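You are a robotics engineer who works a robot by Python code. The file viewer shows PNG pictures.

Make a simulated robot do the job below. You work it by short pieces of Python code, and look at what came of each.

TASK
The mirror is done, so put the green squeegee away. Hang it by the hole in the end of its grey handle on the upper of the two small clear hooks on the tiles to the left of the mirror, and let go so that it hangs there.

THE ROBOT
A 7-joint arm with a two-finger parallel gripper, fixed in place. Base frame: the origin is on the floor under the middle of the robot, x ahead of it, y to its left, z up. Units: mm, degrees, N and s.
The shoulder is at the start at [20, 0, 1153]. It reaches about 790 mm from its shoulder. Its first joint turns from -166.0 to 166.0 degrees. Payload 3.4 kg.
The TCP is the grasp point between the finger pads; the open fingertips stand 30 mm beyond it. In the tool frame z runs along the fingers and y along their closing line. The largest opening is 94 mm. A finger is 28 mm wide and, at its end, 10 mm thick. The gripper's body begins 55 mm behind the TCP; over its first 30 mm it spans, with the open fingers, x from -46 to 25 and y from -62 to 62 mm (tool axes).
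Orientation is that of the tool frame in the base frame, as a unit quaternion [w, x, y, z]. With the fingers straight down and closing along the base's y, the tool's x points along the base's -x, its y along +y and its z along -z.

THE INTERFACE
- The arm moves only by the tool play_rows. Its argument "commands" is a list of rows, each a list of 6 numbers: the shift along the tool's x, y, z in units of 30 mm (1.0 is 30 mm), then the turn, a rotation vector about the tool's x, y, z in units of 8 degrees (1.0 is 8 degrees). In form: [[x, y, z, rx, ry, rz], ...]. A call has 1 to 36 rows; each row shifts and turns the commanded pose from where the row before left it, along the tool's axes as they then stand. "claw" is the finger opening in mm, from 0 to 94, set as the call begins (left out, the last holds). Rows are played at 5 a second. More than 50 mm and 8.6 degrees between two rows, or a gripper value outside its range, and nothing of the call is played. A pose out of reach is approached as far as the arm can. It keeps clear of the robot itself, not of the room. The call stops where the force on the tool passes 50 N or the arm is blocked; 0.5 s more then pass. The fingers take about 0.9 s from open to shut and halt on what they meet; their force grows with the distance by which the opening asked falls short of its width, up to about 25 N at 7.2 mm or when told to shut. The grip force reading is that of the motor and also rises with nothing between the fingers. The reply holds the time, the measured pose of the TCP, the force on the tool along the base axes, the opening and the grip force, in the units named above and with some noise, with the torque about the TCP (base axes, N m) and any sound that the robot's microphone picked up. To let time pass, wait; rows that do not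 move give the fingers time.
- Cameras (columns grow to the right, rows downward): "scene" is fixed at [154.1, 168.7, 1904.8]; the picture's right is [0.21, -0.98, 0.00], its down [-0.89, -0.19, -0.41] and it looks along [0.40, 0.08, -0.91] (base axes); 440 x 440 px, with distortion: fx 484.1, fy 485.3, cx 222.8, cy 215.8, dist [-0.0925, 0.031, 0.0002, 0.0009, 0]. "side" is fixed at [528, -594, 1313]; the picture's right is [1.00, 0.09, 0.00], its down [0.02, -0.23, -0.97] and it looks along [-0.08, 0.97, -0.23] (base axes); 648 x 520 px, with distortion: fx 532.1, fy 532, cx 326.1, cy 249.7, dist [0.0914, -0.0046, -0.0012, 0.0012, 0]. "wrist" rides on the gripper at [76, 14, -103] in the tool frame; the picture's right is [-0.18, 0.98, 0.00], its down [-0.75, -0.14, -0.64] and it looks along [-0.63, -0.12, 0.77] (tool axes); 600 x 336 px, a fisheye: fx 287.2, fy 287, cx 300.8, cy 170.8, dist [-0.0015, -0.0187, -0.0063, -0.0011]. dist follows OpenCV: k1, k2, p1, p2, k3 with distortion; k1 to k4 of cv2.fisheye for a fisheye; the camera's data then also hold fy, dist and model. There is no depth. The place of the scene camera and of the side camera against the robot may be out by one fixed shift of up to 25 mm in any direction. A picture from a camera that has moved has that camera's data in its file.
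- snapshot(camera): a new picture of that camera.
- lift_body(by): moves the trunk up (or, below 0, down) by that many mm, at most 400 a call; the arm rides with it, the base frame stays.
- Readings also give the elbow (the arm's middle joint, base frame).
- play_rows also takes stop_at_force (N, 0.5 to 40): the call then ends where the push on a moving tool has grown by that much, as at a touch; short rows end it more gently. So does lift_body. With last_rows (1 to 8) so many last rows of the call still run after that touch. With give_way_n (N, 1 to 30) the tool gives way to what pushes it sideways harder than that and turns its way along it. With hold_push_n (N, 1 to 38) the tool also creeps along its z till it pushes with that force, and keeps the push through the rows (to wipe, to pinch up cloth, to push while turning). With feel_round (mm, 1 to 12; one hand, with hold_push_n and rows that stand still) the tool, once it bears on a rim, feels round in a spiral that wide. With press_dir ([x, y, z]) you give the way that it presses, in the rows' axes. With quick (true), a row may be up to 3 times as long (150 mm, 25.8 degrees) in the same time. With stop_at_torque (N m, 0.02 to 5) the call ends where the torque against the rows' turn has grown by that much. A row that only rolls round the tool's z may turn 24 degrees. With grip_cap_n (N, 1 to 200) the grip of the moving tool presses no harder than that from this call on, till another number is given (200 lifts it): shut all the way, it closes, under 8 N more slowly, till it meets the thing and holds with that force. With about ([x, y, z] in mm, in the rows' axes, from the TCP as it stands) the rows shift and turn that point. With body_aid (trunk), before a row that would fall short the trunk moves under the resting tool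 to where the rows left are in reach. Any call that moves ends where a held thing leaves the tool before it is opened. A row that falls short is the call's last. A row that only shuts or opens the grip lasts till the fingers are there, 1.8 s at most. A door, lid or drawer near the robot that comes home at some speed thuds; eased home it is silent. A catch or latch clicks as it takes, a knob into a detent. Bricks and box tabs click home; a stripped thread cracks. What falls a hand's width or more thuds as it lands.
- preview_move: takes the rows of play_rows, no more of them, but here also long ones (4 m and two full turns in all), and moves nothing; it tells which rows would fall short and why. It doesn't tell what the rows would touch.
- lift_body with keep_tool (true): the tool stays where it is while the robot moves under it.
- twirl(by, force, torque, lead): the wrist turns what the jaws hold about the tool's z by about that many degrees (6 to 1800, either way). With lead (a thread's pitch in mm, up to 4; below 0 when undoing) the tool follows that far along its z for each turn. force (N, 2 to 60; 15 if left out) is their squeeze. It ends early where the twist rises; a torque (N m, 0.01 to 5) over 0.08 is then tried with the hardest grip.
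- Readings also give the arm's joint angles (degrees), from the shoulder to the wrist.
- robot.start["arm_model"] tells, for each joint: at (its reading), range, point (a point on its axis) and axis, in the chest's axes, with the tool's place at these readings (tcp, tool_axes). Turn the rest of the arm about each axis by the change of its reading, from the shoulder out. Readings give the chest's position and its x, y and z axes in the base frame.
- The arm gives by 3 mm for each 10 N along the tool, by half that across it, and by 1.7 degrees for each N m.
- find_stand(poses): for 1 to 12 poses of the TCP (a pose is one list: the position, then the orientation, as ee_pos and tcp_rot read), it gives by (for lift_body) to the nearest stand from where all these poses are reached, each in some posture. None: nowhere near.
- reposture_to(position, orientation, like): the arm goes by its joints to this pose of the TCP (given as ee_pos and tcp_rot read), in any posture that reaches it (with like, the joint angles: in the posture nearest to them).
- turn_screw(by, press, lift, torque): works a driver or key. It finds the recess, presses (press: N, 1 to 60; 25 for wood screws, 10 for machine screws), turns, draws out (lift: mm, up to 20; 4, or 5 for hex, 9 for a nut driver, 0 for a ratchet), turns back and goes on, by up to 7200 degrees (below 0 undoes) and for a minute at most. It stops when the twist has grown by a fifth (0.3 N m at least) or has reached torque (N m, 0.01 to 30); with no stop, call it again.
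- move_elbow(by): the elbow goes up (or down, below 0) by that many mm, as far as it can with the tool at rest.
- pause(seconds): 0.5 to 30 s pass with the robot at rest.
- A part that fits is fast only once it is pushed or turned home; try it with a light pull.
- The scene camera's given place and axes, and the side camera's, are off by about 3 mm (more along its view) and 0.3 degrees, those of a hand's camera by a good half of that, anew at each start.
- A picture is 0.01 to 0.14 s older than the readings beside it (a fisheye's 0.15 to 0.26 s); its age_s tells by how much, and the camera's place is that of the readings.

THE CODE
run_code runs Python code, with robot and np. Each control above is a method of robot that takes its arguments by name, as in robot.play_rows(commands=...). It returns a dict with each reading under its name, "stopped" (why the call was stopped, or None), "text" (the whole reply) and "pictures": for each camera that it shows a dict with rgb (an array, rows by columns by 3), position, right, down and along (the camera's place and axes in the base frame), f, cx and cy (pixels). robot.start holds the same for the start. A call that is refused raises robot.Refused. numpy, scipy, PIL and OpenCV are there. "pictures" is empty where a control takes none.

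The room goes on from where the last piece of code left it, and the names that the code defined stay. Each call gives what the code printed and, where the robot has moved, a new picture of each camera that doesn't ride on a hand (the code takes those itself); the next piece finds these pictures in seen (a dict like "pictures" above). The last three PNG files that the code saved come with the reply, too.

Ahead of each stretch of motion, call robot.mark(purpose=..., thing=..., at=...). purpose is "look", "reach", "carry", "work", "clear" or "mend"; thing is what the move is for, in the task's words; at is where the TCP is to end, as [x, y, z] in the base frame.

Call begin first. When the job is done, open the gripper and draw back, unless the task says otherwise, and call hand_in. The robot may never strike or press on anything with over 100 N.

Request:
begin()

```text
The code runs in /workdir/runs/start0.
t: 0.0
ee_pos: [238.5, 154.5, 1377.9]
tcp_rot: [0.0, 0.0, 1.0, -0.001]
wrist_force: [-0.1, -0.3, -0.2]
wrist_torque: [-0.02, -0.03, 0.0]
finger_gap: 94.0
grip_force: 0.1
joint angles: [-17.9, -0.8, 17.1, 73.6, 0.8, 107.1, 34.3]
elbow: [42.8, 17.6, 1473.9]
trunk travel left (down, up): [-273.0, 113.0]
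chest position: [1.3, 1.6, 1153.0]
chest axes: [[1.0, 0.0004, -0.0007], [-0.0004, 1.0, -0.0011], [0.0007, 0.0011, 1.0]]
at 0 s; pictures: scene, side
```

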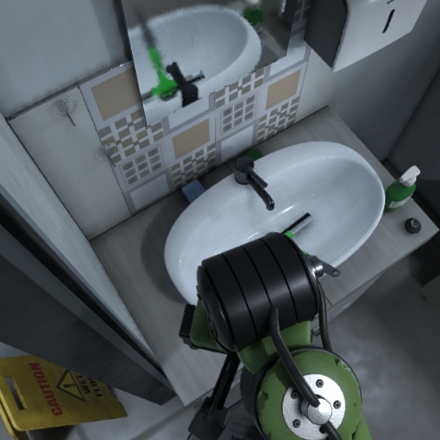

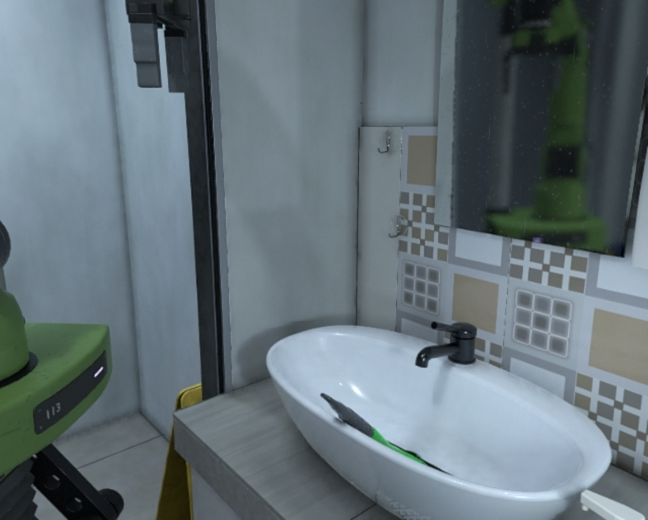

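```python
from PIL import Image
import cv2, json
print({k:v for k,v in robot.start.items() if k!='pictures'})
P0={}
for c in ['scene','side','wrist']:
    r=robot.snapshot(camera=c)
    p=r['pictures'][c]; P0[c]=p
    print(c,{k:v for k,v in p.items() if k!='rgb'})
    Image.fromarray(p['rgb']).resize((p['rgb'].shape[1]*2,p['rgb'].shape[0]*2),Image.LANCZOS).save(f'{c}0.png')
```

```text
{'stopped': None, 'text': 't: 0.0\nee_pos: [238.5, 154.5, 1377.9]\ntcp_rot: [0.0, 0.0, 1.0, -0.001]\nwrist_force: [-0.1, -0.3, -0.2]\nwrist_torque: [-0.02, -0.03, 0.0]\nfinger_gap: 94.0\ngrip_force: 0.1\njoint angles: [-17.9, -0.8, 17.1, 73.6, 0.8, 107.1, 34.3]\nelbow: [42.8, 17.6, 1473.9]\ntrunk travel left (down, up): [-273.0, 113.0]\nchest position: [1.3, 1.6, 1153.0]\nchest axes: [[1.0, 0.0004, -0.0007], [-0.0004, 1.0, -0.0011], [0.0007, 0.0011, 1.0]]', 't': 0.0, 'ee_pos': [238.5, 154.5, 1377.9], 'tcp_rot': [0.0, 0.0, 1.0, -0.001], 'wrist_force': [-0.1, -0.3, -0.2], 'wrist_torque': [-0.02, -0.03, 0.0], 'finger_gap': 94.0, 'grip_force': 0.1, 'joint angles': [-17.9, -0.8, 17.1, 73.6, 0.8, 107.1, 34.3], 'elbow': [42.8, 17.6, 1473.9], 'trunk travel left (down, up)': [-273.0, 113.0], 'chest position': [1.3, 1.6, 1153.0], 'chest axes': [[1.0, 0.0004, -0.0007], [-0.0004, 1.0, -0.0011], [0.0007, 0.0011, 1.0]], 'arm_model': {'at': [-17.9, -0.75, 17.11, 73.6, 0.77, 107.12, 34.25], 'range': [[-164.0, 164.0], [-84.0, 118.0], [-147.0, 147.0], [2.0, 147.0], [-84.0, 84.0], [-115.0, 115.0], [-172.0, 172.0]], 'point': [[19.3, -1.1, -153.5], [19.2, -1.3, 0.8], [18.0, -1.8, 97.3], [43.2, 16.8, 323.1], [179.7, 112.8, 410.8], [236.4, 151.4, 432.0], [236.4, 151.5, 362.0]], 'axis': [[0.0007, 0.0011, -1.0], [-0.3073, 0.9516, 0.0009], [-0.0131, -0.0051, 0.9999], [-0.5736, 0.8191, -0.0033], [0.2439, 0.1669, -0.9553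], [-0.5631, 0.8264, 0.0007], [0.0006, 0.0012, -1.0]], 'slides': [False, False, False, False, False, False, False], 'tcp': [236.5, 151.6, 227.0], 'tool_axes': [[-1.0, -0.0003, -0.0006], [-0.0003, 1.0, 0.0012], [0.0006, 0.0012, -1.0]]}}
scene {'position': array([ 154.1,  168.7, 1904.8]), 'right': array([ 0.2091, -0.9779,  0.    ]), 'down': array([-0.8936, -0.1911, -0.4062]), 'along': array([ 0.3972,  0.0849, -0.9138]), 'f': 484.1, 'cx': 222.8, 'cy': 215.8, 'fy': 485.3, 'dist': array([-0.0925,  0.031 ,  0.0002,  0.0009,  0.    ]), 'model': 'radial', 'age_s': 0.095}
side {'position': array([ 528., -594., 1313.]), 'right': array([0.9963, 0.0855, 0.    ]), 'down': array([ 0.0195, -0.2267, -0.9738]), 'along': array([-0.0833,  0.9702, -0.2275]), 'f': 532.1, 'cx': 326.1, 'cy': 249.7, 'fy': 532.0, 'dist': array([ 0.0914, -0.0046, -0.0012,  0.0012,  0.    ]), 'model': 'radial', 'age_s': 0.106}
wrist {'position': array([ 162. ,  168.3, 1481.7]), 'right': array([ 0.1833,  0.983 , -0.0016]), 'down': array([ 0.7541, -0.1395,  0.6418]), 'along': array([ 0.6307, -0.119 , -0.7668]), 'f': 287.2, 'cx': 300.8, 'cy': 170.8, 'fy': 287.0, 'dist': array([-0.0015, -0.0187, -0.0063, -0.0011]), 'model': 'fisheye', 'age_s': 0.182}
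at 0 s; pictures: scene0.png, side0.png, wrist0.png
```

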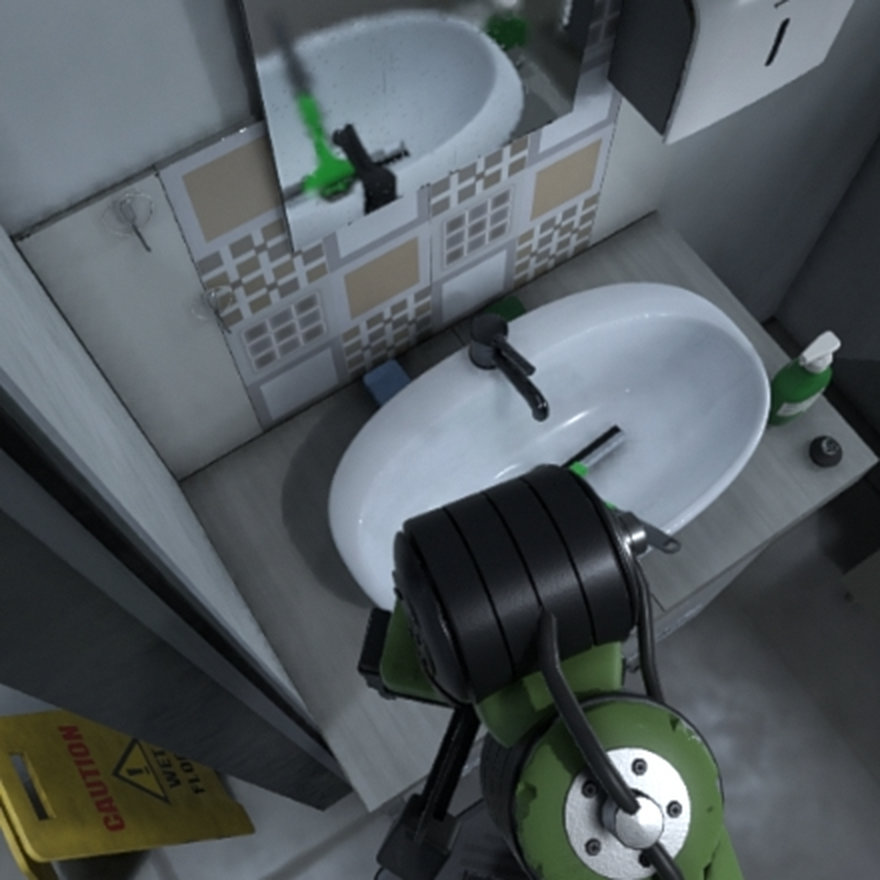

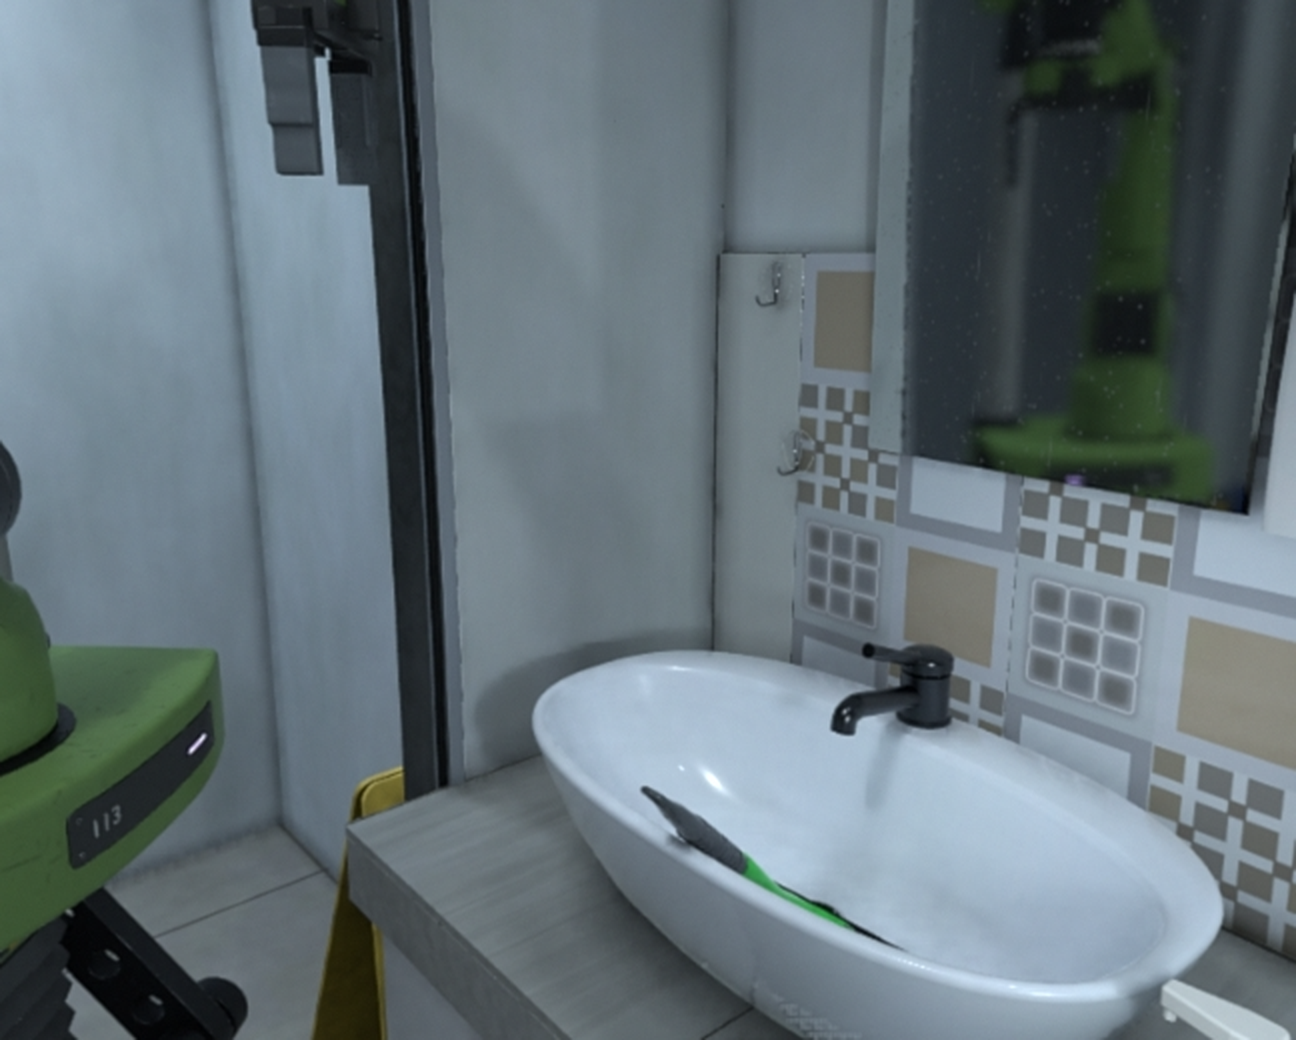

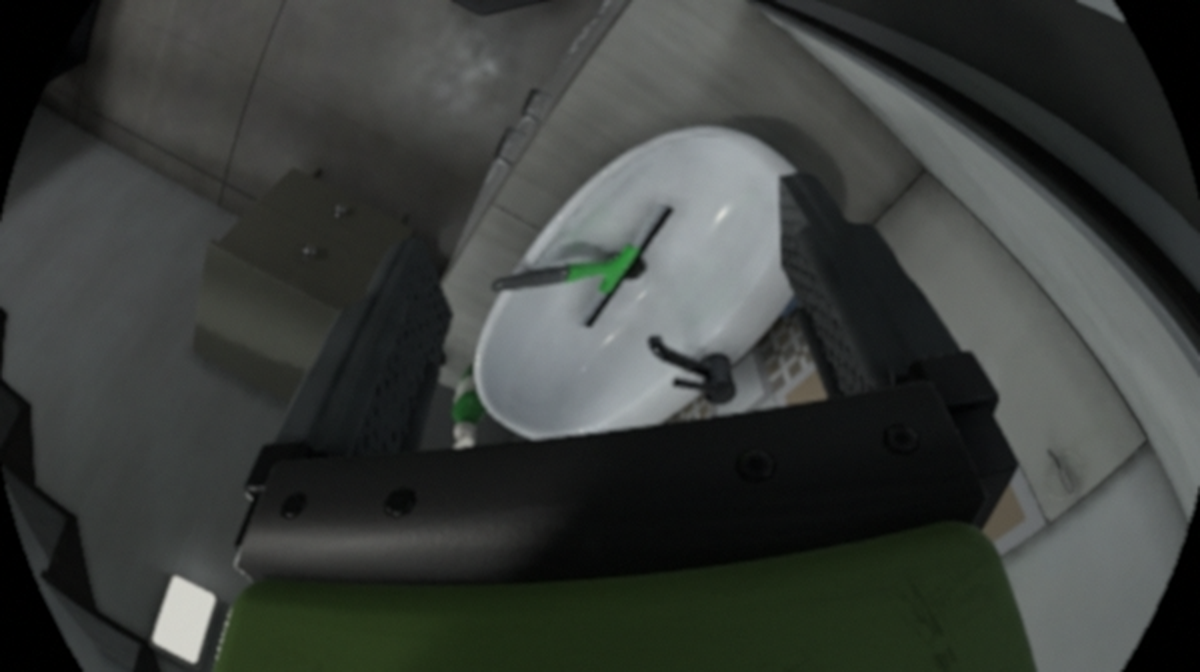

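```python
from scipy.spatial.transform import Rotation as Rot
from PIL import ImageDraw
def K(p): return np.array([[p['f'],0,p['cx']],[0,p['fy'],p['cy']],[0,0,1.]])
def Rc(p): return np.stack([p['right'],p['down'],p['along']],1)
def ray(p,uv):
    a=np.array(uv,float).reshape(1,1,2)
    if p['model']=='fisheye': n=cv2.fisheye.undistortPoints(a,K(p),np.array(p['dist']))
    else: n=cv2.undistortPoints(a,K(p),np.array(p['dist']))
    d=Rc(p)@np.array([n[0,0,0],n[0,0,1],1]); return np.array(p['position'],float),d/np.linalg.norm(d)
def proj(p,X):
    X=np.array(X,float).reshape(-1,3); c=(X-p['position'])@Rc(p)
    if p['model']=='fisheye':
        r=np.hypot(c[:,0],c[:,1]); th=np.arctan2(r,c[:,2]); k=p['dist']
        td=th*(1+k[0]*th**2+k[1]*th**4+k[2]*th**6+k[3]*th**8)
        u=np.stack([p['f']*td*c[:,0]/r+p['cx'],p['fy']*td*c[:,1]/r+p['cy']],1)
    else: u=cv2.projectPoints(c.reshape(-1,1,3),np.zeros(3),np.zeros(3),K(p),np.array(p['dist']))[0].reshape(-1,2)
    return u.squeeze()
def tri(*obs):
    A=np.zeros((3,3));b=np.zeros(3);rs=[]
    for p,uv in obs:
        o,d=ray(p,uv);M=np.eye(3)-np.outer(d,d);A+=M;b+=M@o;rs.append((o,M))
    X=np.linalg.solve(A,b)
    return X.round(1),[round(float(np.linalg.norm(M@(X-o))),1) for o,M in rs]
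def crop(p,box,s,name,gain=None,pts=None,step=10):
    rgb=p['rgb'] if isinstance(p,dict) else p
    x0,y0,x1,y1=box
    a=rgb[y0:y1,x0:x1].astype(np.float32)
    if gain:
        lo,hi=np.percentile(a,[0.2,99.8]); a=(a-lo)/(hi-lo)*255
    a=cv2.resize(a,None,fx=s,fy=s,interpolation=cv2.INTER_CUBIC)
    im=Image.fromarray(a.clip(0,255).astype(np.uint8)); d=ImageDraw.Draw(im)
    for x in range((x0+step-1)//step*step,x1,step):
        X=(x-x0+.5)*s; d.line([X,0,X,8],fill='yellow'); d.text((X+2,8),str(x),fill='yellow')
    for y in range((y0+step-1)//step*step,y1,step):
        Y=(y-y0+.5)*s; d.line([0,Y,8,Y],fill='yellow'); d.text((10,Y-5),str(y),fill='yellow')
    if pts is not None:
        for u in np.array(pts).reshape(-1,2):
            X=(u[0]-x0+.5)*s;Y=(u[1]-y0+.5)*s; d.ellipse([X-2,Y-2,X+2,Y+2],fill='red')
    if name: im.save(name)
    return im
def avg(c,n=12):
    ps=[robot.snapshot(camera=c)['pictures'][c] for i in range(n)]
    p=dict(ps[-1]); p['rgb']=np.mean([q['rgb'].astype(np.float32) for q in ps],0)
    for k in ['position','right','down','along']: p[k]=np.mean([q[k] for q in ps],0)
    return p
A0={c:avg(c) for c in ['scene','side','wrist']}
def hcat(ims,name):
    W=sum(i.width for i in ims);H=max(i.height for i in ims);o=Image.new('RGB',(W,H));x=0
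    for i in ims:o.paste(i,(x,0));x+=i.width
    o.save(name)
hcat([crop(A0['scene'],(45,85,95,135),12,None,1),crop(A0['side'],(360,120,410,170),12,None,1),crop(A0['wrist'],(505,205,555,255),12,None,1)],'a.png')
hcat([crop(A0['scene'],(270,200,360,290),9,None,1),crop(A0['wrist'],(235,85,345,175),9,None,1)],'b.png')
crop(A0['side'],(305,375,465,495),8,'c.png',1)
```

```text
at 0 s; pictures: a.png, b.png, c.png
```

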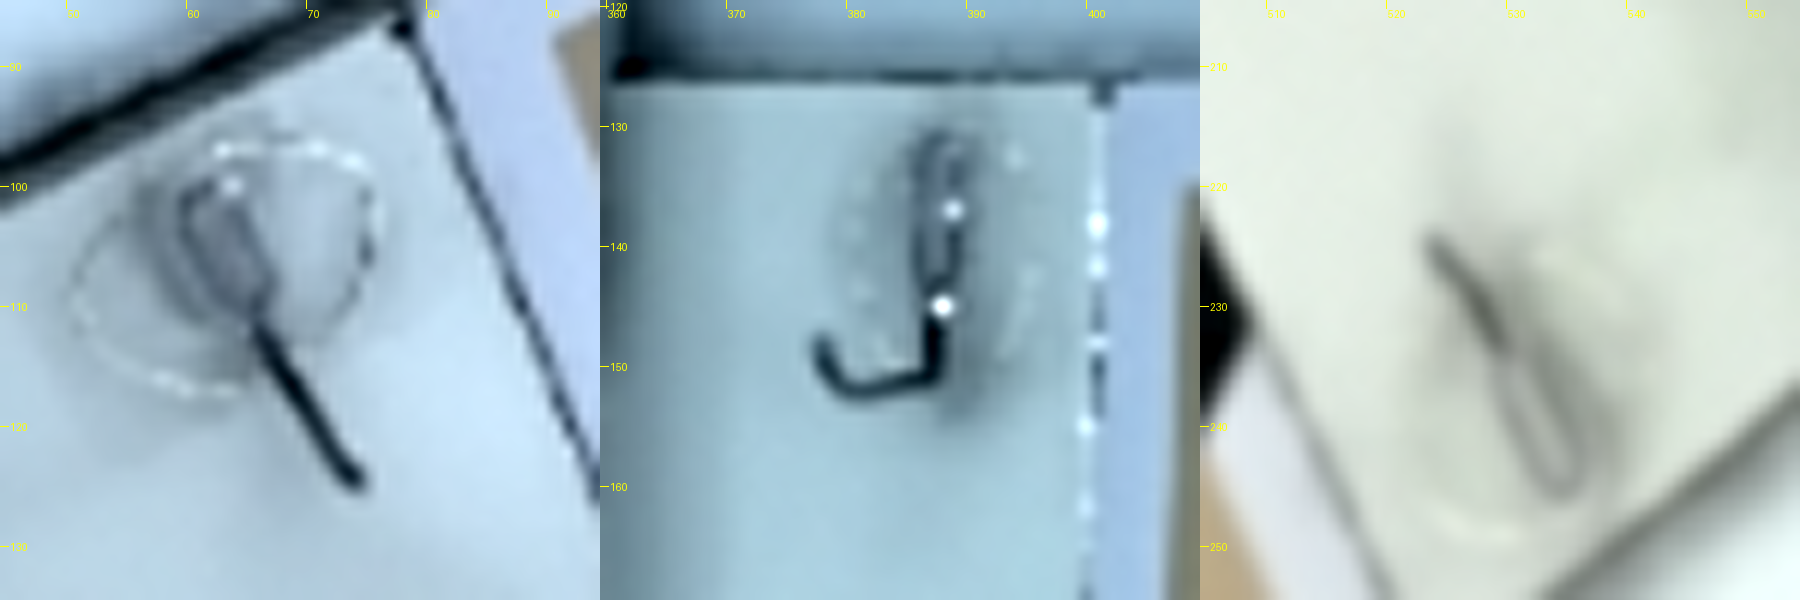

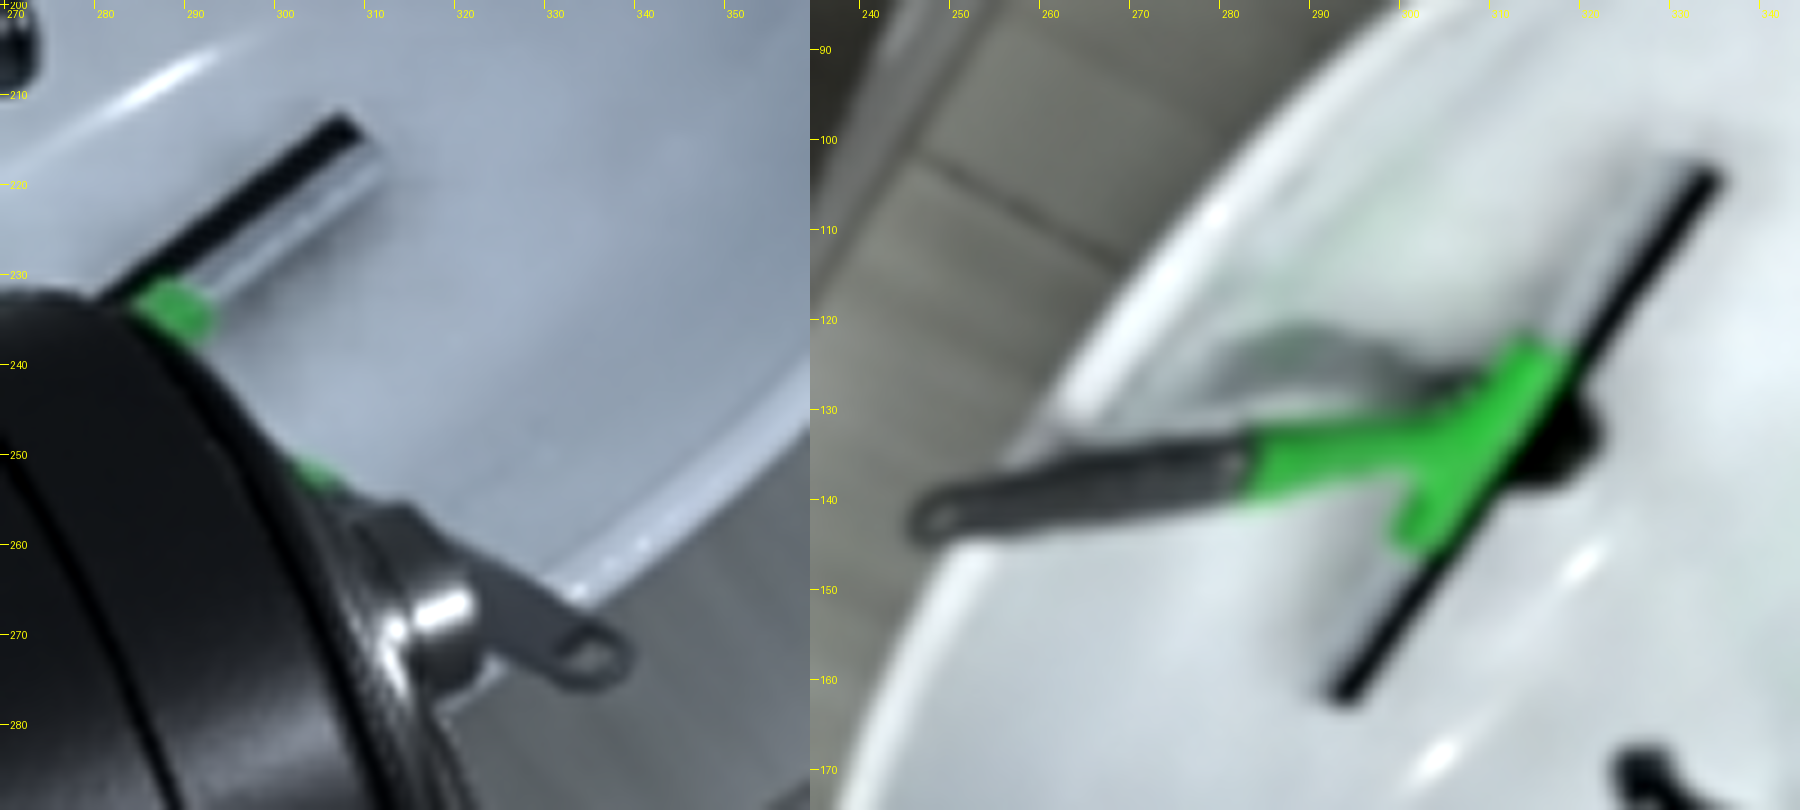

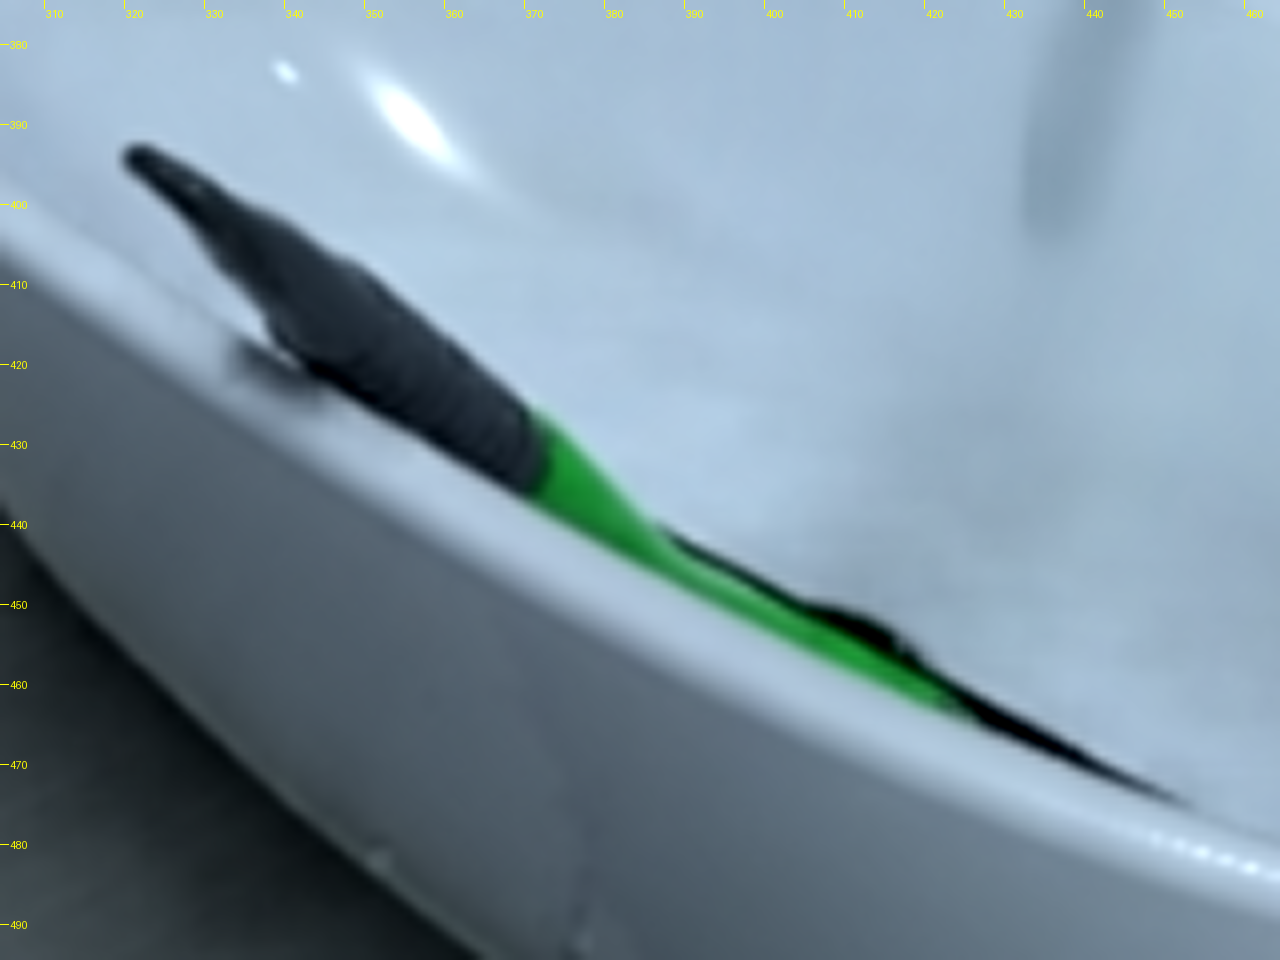

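```python
sc,sd,wr=A0['scene'],A0['side'],A0['wrist']
F={'hooktip':((74,124.5),(377.8,148),(523.7,224.5)),
'hookbody_bottom':((66,111),(387.5,145),(530,234)),
'hole':((335,272.3),(326,396.5),(249.3,142)),
'spout':((270.5,207),(421.5,364),(326.5,170.5)),
}
for k,(a,b,c) in F.items():
    print(k,tri((sc,a),(sd,b)),tri((sc,a),(wr,c)),tri((sd,b),(wr,c)))
print('tilecorner',tri((sc,(78.5,86)),(sd,(401.3,126.5))))
print('tile left top',tri((sc,(10,120)),(sd,(360.5,126.5))))
print('mirror bl',tri((sc,(147,126.5)),(sd,(451,227))))
print('mirror br',tri((sc,(286.5,55)),(sd,(624,257))))
print('blade end',tri((sc,(308,213.5)),(wr,(293.5,162))))
print('green/grey',tri((sd,(372,431)),(wr,(283.5,136))))
T=np.array([238.5,154.5,1377.9])
pts=[T+[dx,dy,-30] for dx in(-14,14) for dy in(-57,-47,47,57)]
print(proj(sd,pts))
crop(sd,(115,0,205,110),9,'a.png',1,proj(sd,pts))
crop(wr,(150,60,480,260),5,'b.png',1,proj(wr,pts),20)
```

```text
hooktip (array([ 537.4,  493.2, 1267.7]), [0.6, 0.6]) (array([ 555.3,  504.4, 1240.3]), [3.3, 3.3]) (array([ 534.3,  479.7, 1262.5]), [6.9, 6.9])
hookbody_bottom (array([ 556.7,  512.4, 1272.7]), [0.7, 0.7]) (array([ 568.2,  518.3, 1256.8]), [3.4, 3.4]) (array([ 555.1,  501.3, 1269.9]), [4.1, 4.1])
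hole (array([478.2,  10. , 984.9]), [2.4, 2.4]) (array([477.1,   4.5, 984.4]), [7.0, 7.0]) (array([4.744e+02, 3.000e-01, 9.876e+02]), [2.8, 2.8])
spout (array([606.3, 160.4, 962.1]), [0.8, 0.8]) (array([610.9, 153.6, 949.5]), [6.6, 6.6]) (array([602.6, 148.5, 964.9]), [4.3, 4.3])
tilecorner (array([ 582.1,  489.9, 1308.9]), [0.3, 0.3])
tile left top (array([ 500.7,  572. , 1309. ]), [0.3, 0.3])
mirror bl (array([ 668.4,  428.8, 1115.5]), [13.3, 13.3])
mirror br (array([ 881. ,  187.4, 1126.5]), [1.3, 1.3])
blade end (array([675.6,  57.4, 814.9]), [8.0, 8.0])
green/grey (array([528.7,  59.4, 905.7]), [6.3, 6.3])
[[134.6798711   94.73037874]
 [138.07913405  95.18779379]
 [165.80799685  98.88670093]
 [168.37345182  99.22595085]
 [156.43069179  94.9952175 ]
 [159.51656213  95.44328206]
 [184.69958269  99.07206272]
 [187.03037414  99.40538108]]
at 0 s; pictures: a.png, b.png
```

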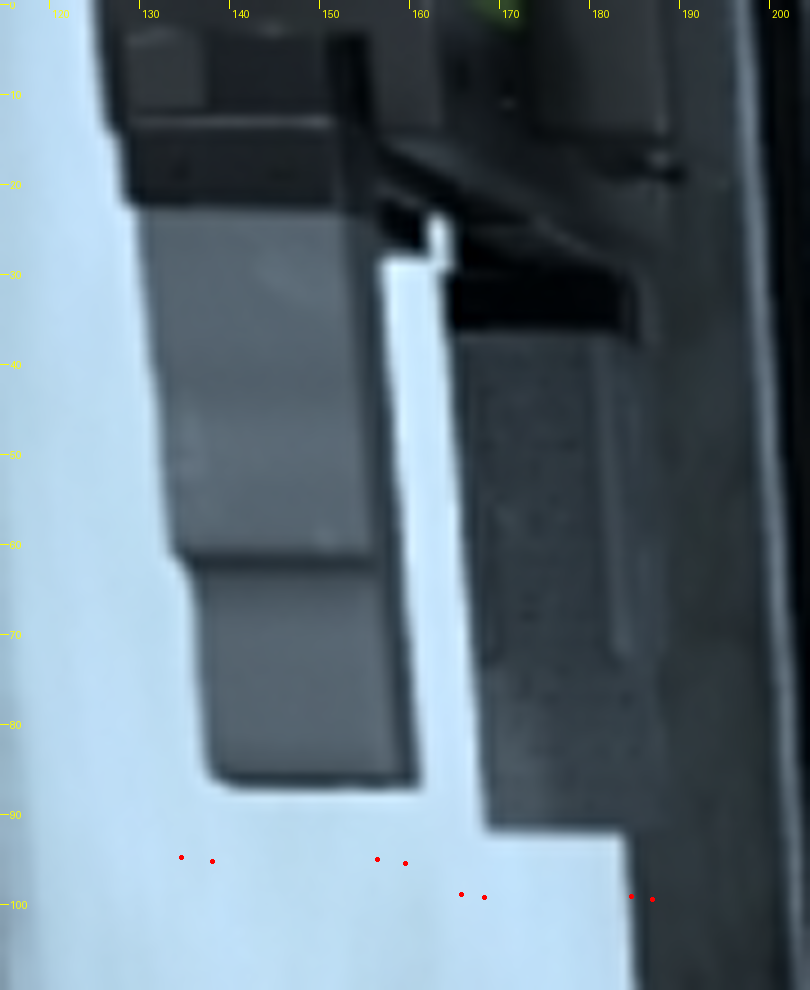

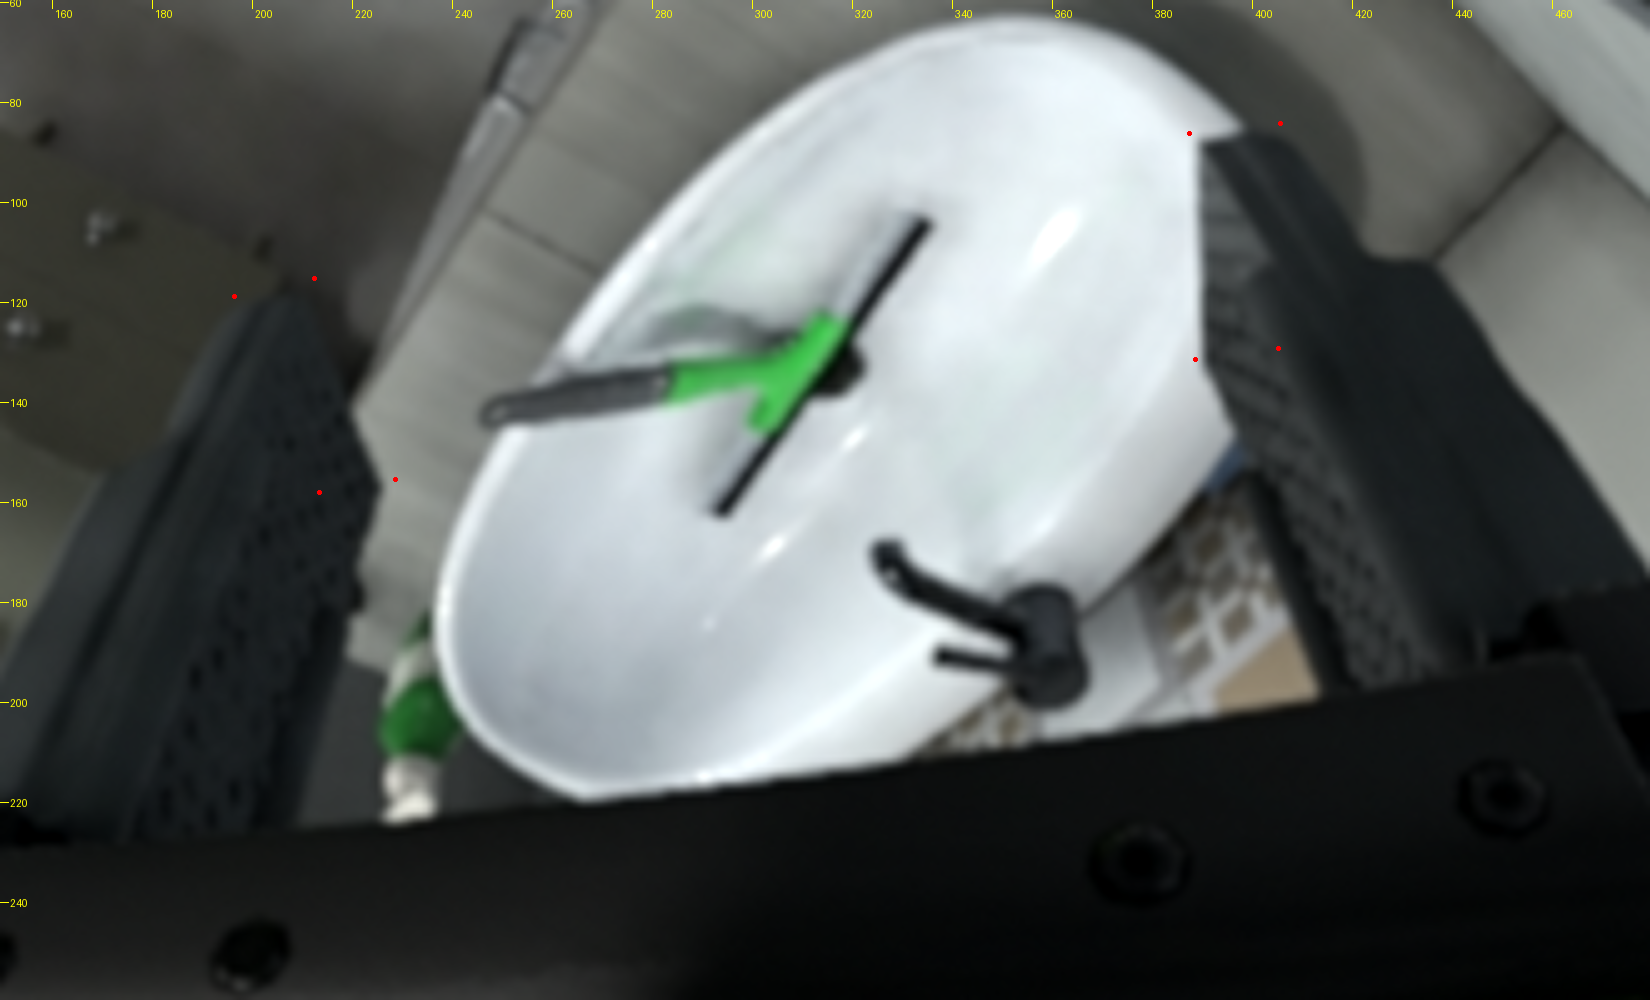

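```python
crop(sc,(0,40,220,270),6,'a.png',1,None,10)
crop(sd,(340,110,560,380),5,'b.png',1,None,10)
w2=dict(wr); w2['rgb']=255*(wr['rgb']/255)**0.7
crop(w2,(400,60,600,300),6,'c.png',1,None,10)
```

```text
at 0 s; pictures: a.png, b.png, c.png
```

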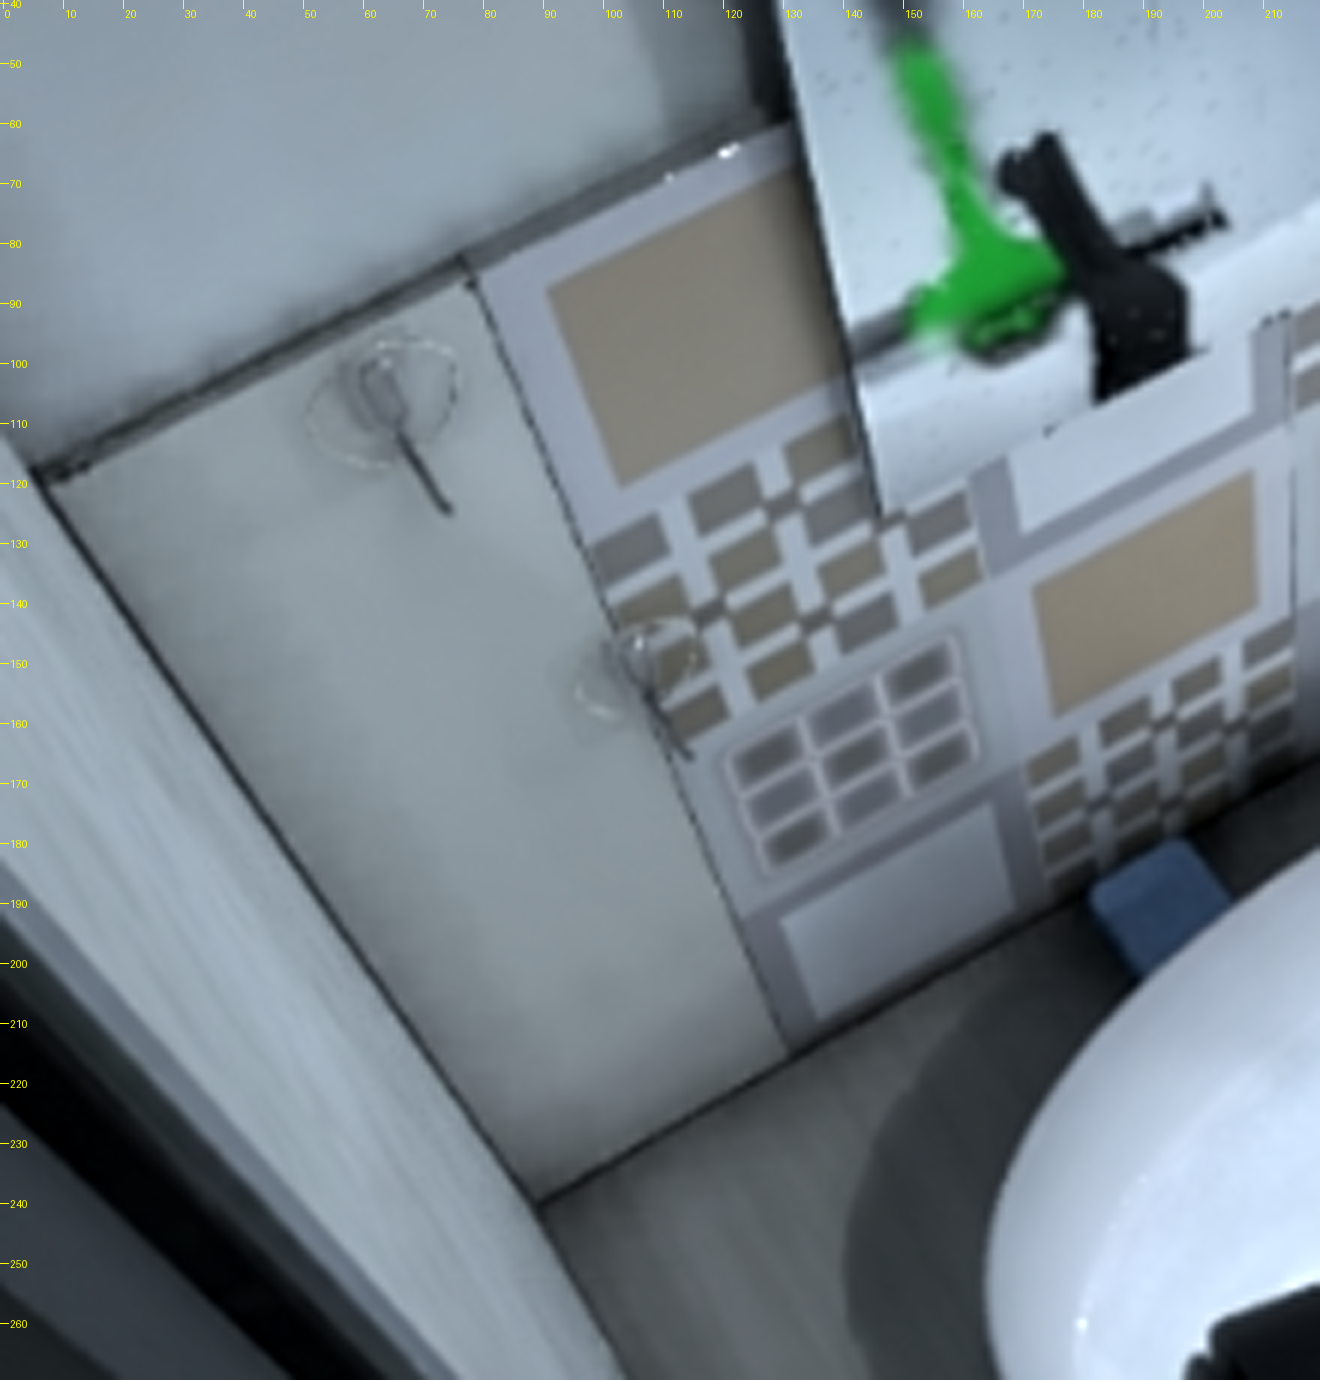

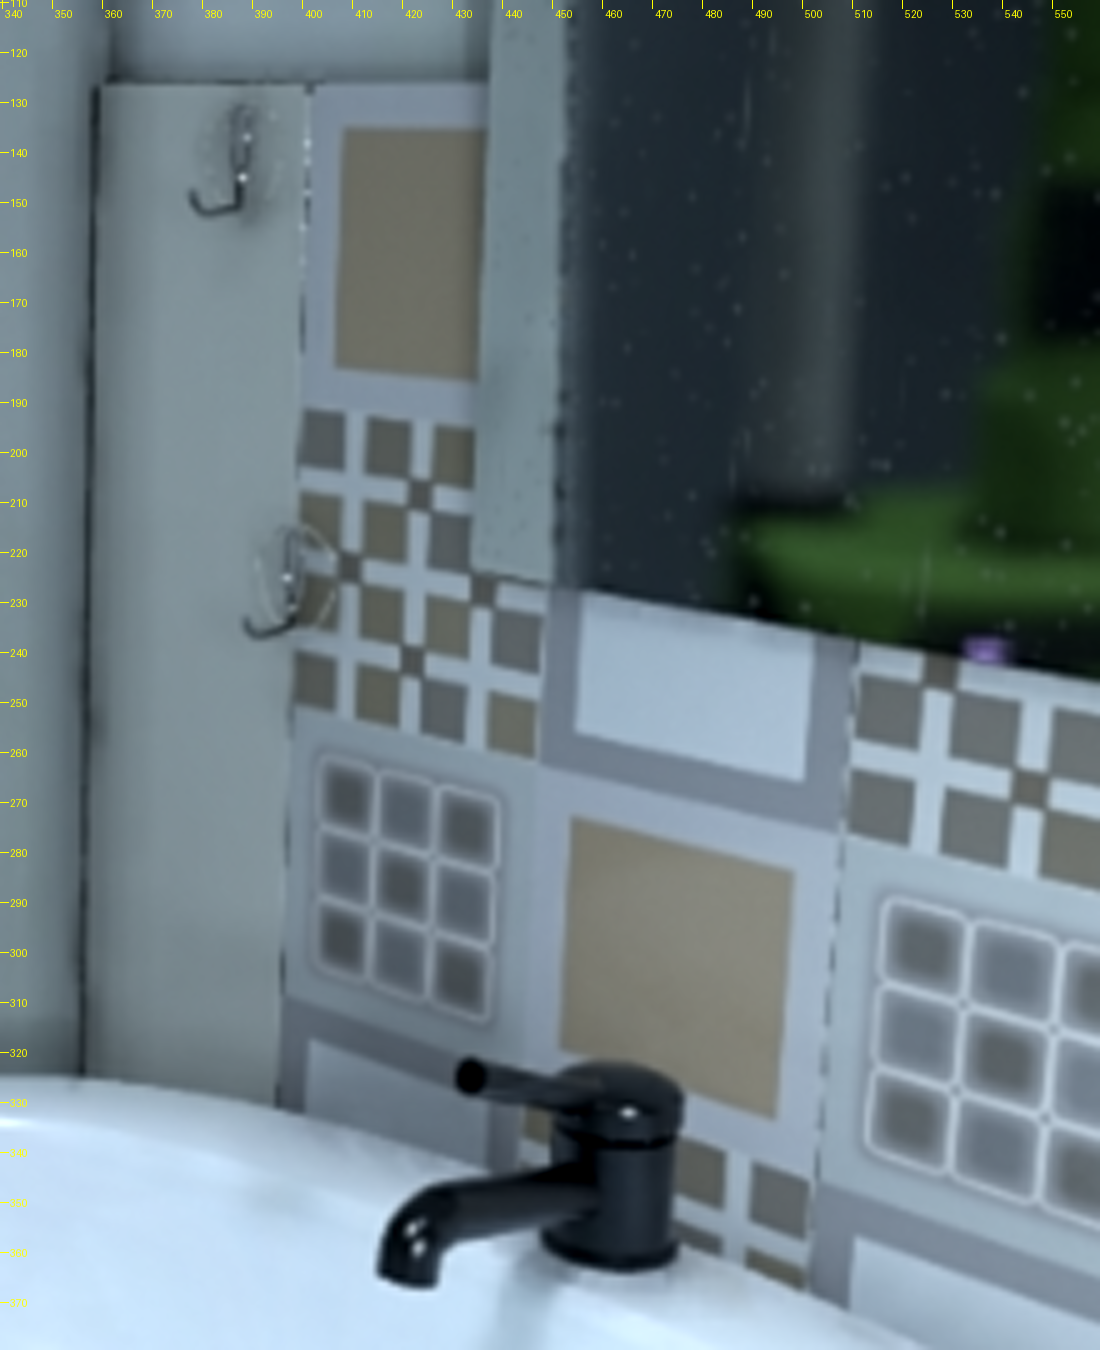

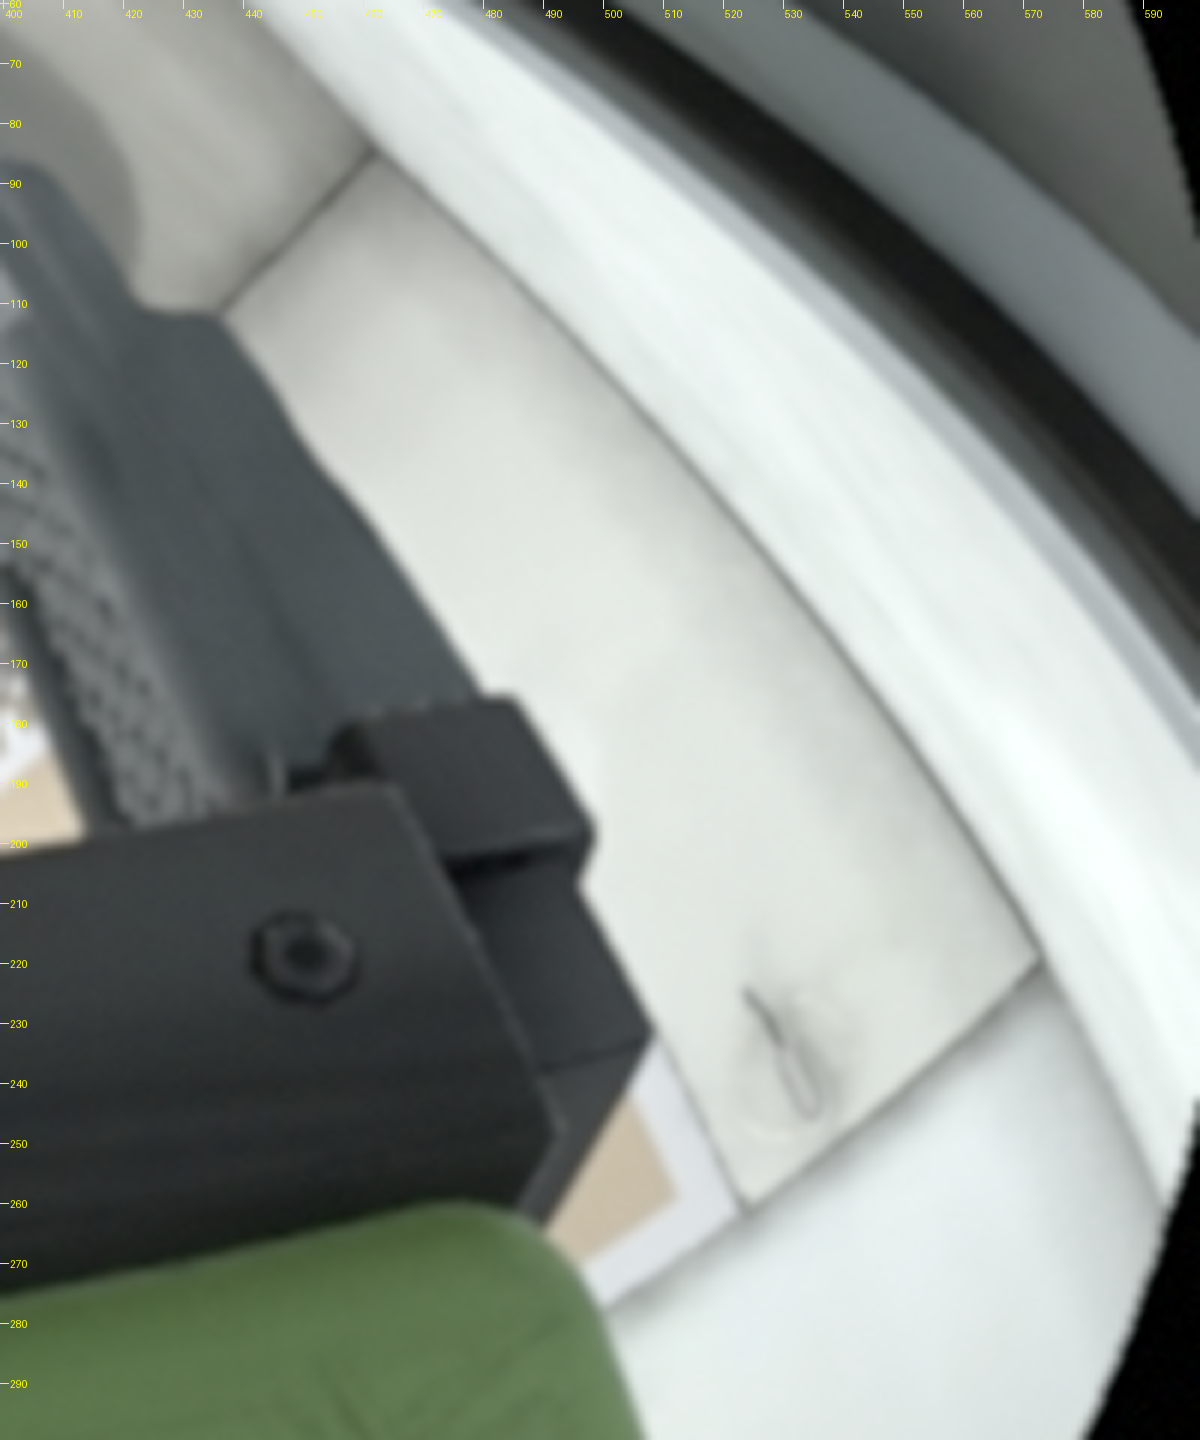

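```python
from scipy.optimize import least_squares
VIEWS={'sc':('scene',sc),'sd':('side',sd),'w0':('wrist',wr)}
OBS={
'beigeTL':{'sc':(90.3,87.7),'sd':(408.2,134.8),'w0':(512.7,259)},
'beigeBL':{'sc':(102.8,121),'sd':(406.4,183)},
'tileTL':{'sc':(7,120.8),'sd':(359,126.6),'w0':(572.5,219)},
'tileTR':{'sc':(78.7,86),'sd':(401.3,126.7),'w0':(523.6,260.5)},
'b2TL':{'sc':(171,137.3),'sd':(453.7,272.4)},
'b2TR':{'sc':(208.4,117.4),'sd':(498.6,283.4)},
'b2BR':{'sc':(209.3,140.5),'sd':(495,333.5)},
'b2BL':{'sc':(175,159.2),'sd':(451.2,319.3)},
'sq1':{'sc':(129.5,123),'sd':(423.7,208.2)},
'sq2':{'sc':(135.5,142.8),'sd':(422,241.8)},
'sq3':{'sc':(117.6,141),'sd':(409.3,223)},
'corner':{'sc':(89,241),'w0':(462,84.7)},
'hole':{'sc':(335,272.3),'sd':(326,396.8),'w0':(249.3,142)},
'bladeR':{'sc':(308.4,213.5),'w0':(293.4,162.6)},
'hookbb':{'sc':(65.8,110.8),'sd':(387.5,145),'w0':(529.8,233.8)},
'hooktip':{'sc':(73.8,124.3),'sd':(377.8,148.3)},
'mirBL':{'sc':(146.5,126),'sd':(433.7,223.5)},
}
KNOWN=[('sd',T+[-14,47,-29],(168.3,91.8)),('sd',T+[14,-47,-29],(161.3,87.2)),('sd',T+[-14,-57,-29],(137.6,86.6))]
def adj(p,cam,x):
    q=dict(p); i={'scene':0,'side':1,'wrist':2}[cam]; v=x[3+6*i:9+6*i]
    R=Rc(p); q['position']=p['position']+R@v[:3]+(x[:3] if i<2 else 0)
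    R2=R@Rot.from_rotvec(np.radians(v[3:])).as_matrix()
    q['right'],q['down'],q['along']=R2.T
    return q
def BA():
    names=list(OBS)
    X0=[tri(*[(VIEWS[v][1],uv) for v,uv in OBS[n].items()])[0] for n in names]
    sig=np.array([15]*3+[2,2,4,.25,.25,.25]*2+[1.2,1.2,2,.15,.15,.15])
    def res(x):
        V={k:adj(p,c,x) for k,(c,p) in VIEWS.items()}
        r=[x[:21]/sig]
        for i,n in enumerate(names):
            for v,uv in OBS[n].items(): r.append((proj(V[v],x[21+3*i:24+3*i])-uv)/0.4)
        for v,X,uv in KNOWN: r.append((proj(V[v],X)-uv)/0.8)
        return np.concatenate(r)
    s=least_squares(res,np.concatenate([np.zeros(21)]+X0),loss='soft_l1')
    C=np.linalg.inv(s.jac.T@s.jac)
    print('cost',s.cost,'cal',s.x[:21].round(2))
    PT={n:s.x[21+3*i:24+3*i] for i,n in enumerate(names)}
    V={k:adj(p,c,s.x) for k,(c,p) in VIEWS.items()}
    for i,n in enumerate(names): print(n,PT[n].round(1),np.sqrt(np.diag(C))[21+3*i:24+3*i].round(1),[np.linalg.norm(proj(V[v],PT[n])-uv).round(1).item() for v,uv in OBS[n].items()])
    return s.x[:21],PT,V
np.set_printoptions(suppress=True,linewidth=160)
cal,PT,V=BA()
wp=np.array([PT[k] for k in ['beigeTL','beigeBL','tileTL','tileTR','b2TL','b2TR','b2BR','b2BL','sq1','sq2','sq3']])
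c=wp.mean(0);U,S,Vt=np.linalg.svd((wp-c)[:,:2]);w=np.array([*Vt[1],0]);w*=np.sign(w[0]);u=np.array([w[1],-w[0],0]);Z=np.array([0,0,1.])
print(w,np.degrees(np.arctan2(w[1],w[0])),((wp-c)@w).round(1))
W0=c@w
def wf(X): return np.array([X@u,X@w-W0,X[2]]).round(1)
for n in PT: print(n,wf(PT[n]))
def onplane(p,uv,n,d):
    o,r=ray(p,uv); return o+r*(d-o@n)/(r@n)
bl=onplane(V['w0'],(334.6,103),Z,PT['bladeR'][2]);print('bladeL',wf(bl),np.linalg.norm(bl-PT['bladeR']))
gg=tri((V['sd'],(371.5,431.5)),(V['w0'],(283.5,136)));print(gg,wf(gg[0]))
```

```text
cost 8.135062508489845 cal [-4.3  -3.45 -7.55  0.49  0.74 -2.85 -0.05  0.51  0.12  0.78  0.24  3.   -0.02  0.01 -0.03 -0.32 -0.37 -0.96  0.06 -0.01 -0.01]
beigeTL [ 591.   468.  1284.4] [2.7 2.9 1.9] [0.1, 0.3, 0.1]
beigeBL [ 591.3  467.6 1192.7] [2.8 3.1 2.3] [0.2, 0.2]
tileTL [ 495.1  565.7 1300.2] [2.4 3.6 1.9] [0.2, 0.4, 0.4]
tileTR [ 578.5  479.7 1300. ] [2.7 3.  1.8] [0.4, 0.2, 0.4]
b2TL [ 678.3  379.8 1037. ] [3.3 3.  3.1] [0.1, 0.1]
b2TR [ 743.6  313.5 1037.6] [3.7 2.8 3.1] [0.2, 0.1]
b2BR [743.7 313.3 946.2] [3.8 3.  3.8] [0.0, 0.0]
b2BL [678.6 379.  945.5] [3.4 3.2 3.8] [0.2, 0.1]
sq1 [ 624.3  435.9 1148.3] [2.9 3.  2.5] [0.1, 0.1]
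sq2 [ 623.5  434.5 1082.3] [3.  3.1 2.9] [0.1, 0.1]
sq3 [ 600.2  458.3 1115.2] [2.9 3.2 2.7] [0.4, 0.4]
corner [492.9 560.9 803.1] [ 4.2  6.2 10. ] [0.0, 0.1]
hole [473.6  -2.4 981.3] [2.1 2.2 2.9] [0.4, 0.2, 0.0]
bladeR [665.4  50.7 825.4] [5.8 2.7 8.9] [0.1, 0.1]
hookbb [ 553.2  502.  1264.6] [2.5 3.1 1.9] [0.2, 0.1, 0.2]
hooktip [ 534.1  483.2 1258.9] [2.4 3.  1.9] [0.0, 0.0]
mirBL [ 641.1  411.  1122.9] [3.  2.9 2.6] [0.3, 0.2]
[0.7116765  0.70250734 0.        ] 44.628515973481086 [-0.  -0.1  0.3 -0.7  0.1  0.1 -0.  -0.2  1.1 -0.4 -0.3]
beigeTL [  82.1   -0.  1284.4]
beigeBL [  82.6   -0.1 1192.7]
tileTL [ -54.8    0.3 1300.2]
tileTR [  65.    -0.7 1300. ]
b2TL [ 206.2    0.1 1037. ]
b2TR [ 299.3    0.1 1037.6]
b2BR [299.5  -0.  946.2]
b2BL [207.   -0.2 945.5]
sq1 [ 128.3    1.1 1148.3]
sq2 [ 128.8   -0.4 1082.3]
sq3 [  95.5   -0.3 1115.2]
corner [-52.9  -4.5 803.1]
hole [ 334.4 -414.   981.3]
bladeR [ 431.4 -240.2  825.4]
hookbb [  31.4   -3.  1264.6]
hooktip [  31.4  -29.8 1258.9]
mirBL [ 157.9   -4.4 1122.9]
bladeL [ 211.3 -262.3  825.4] 221.13216056387677
(array([527.3,  57.3, 899.3]), [2.9, 2.9]) [ 329.7 -333.9  899.3]
at 0 s; pictures: none, as the robot has not moved
```

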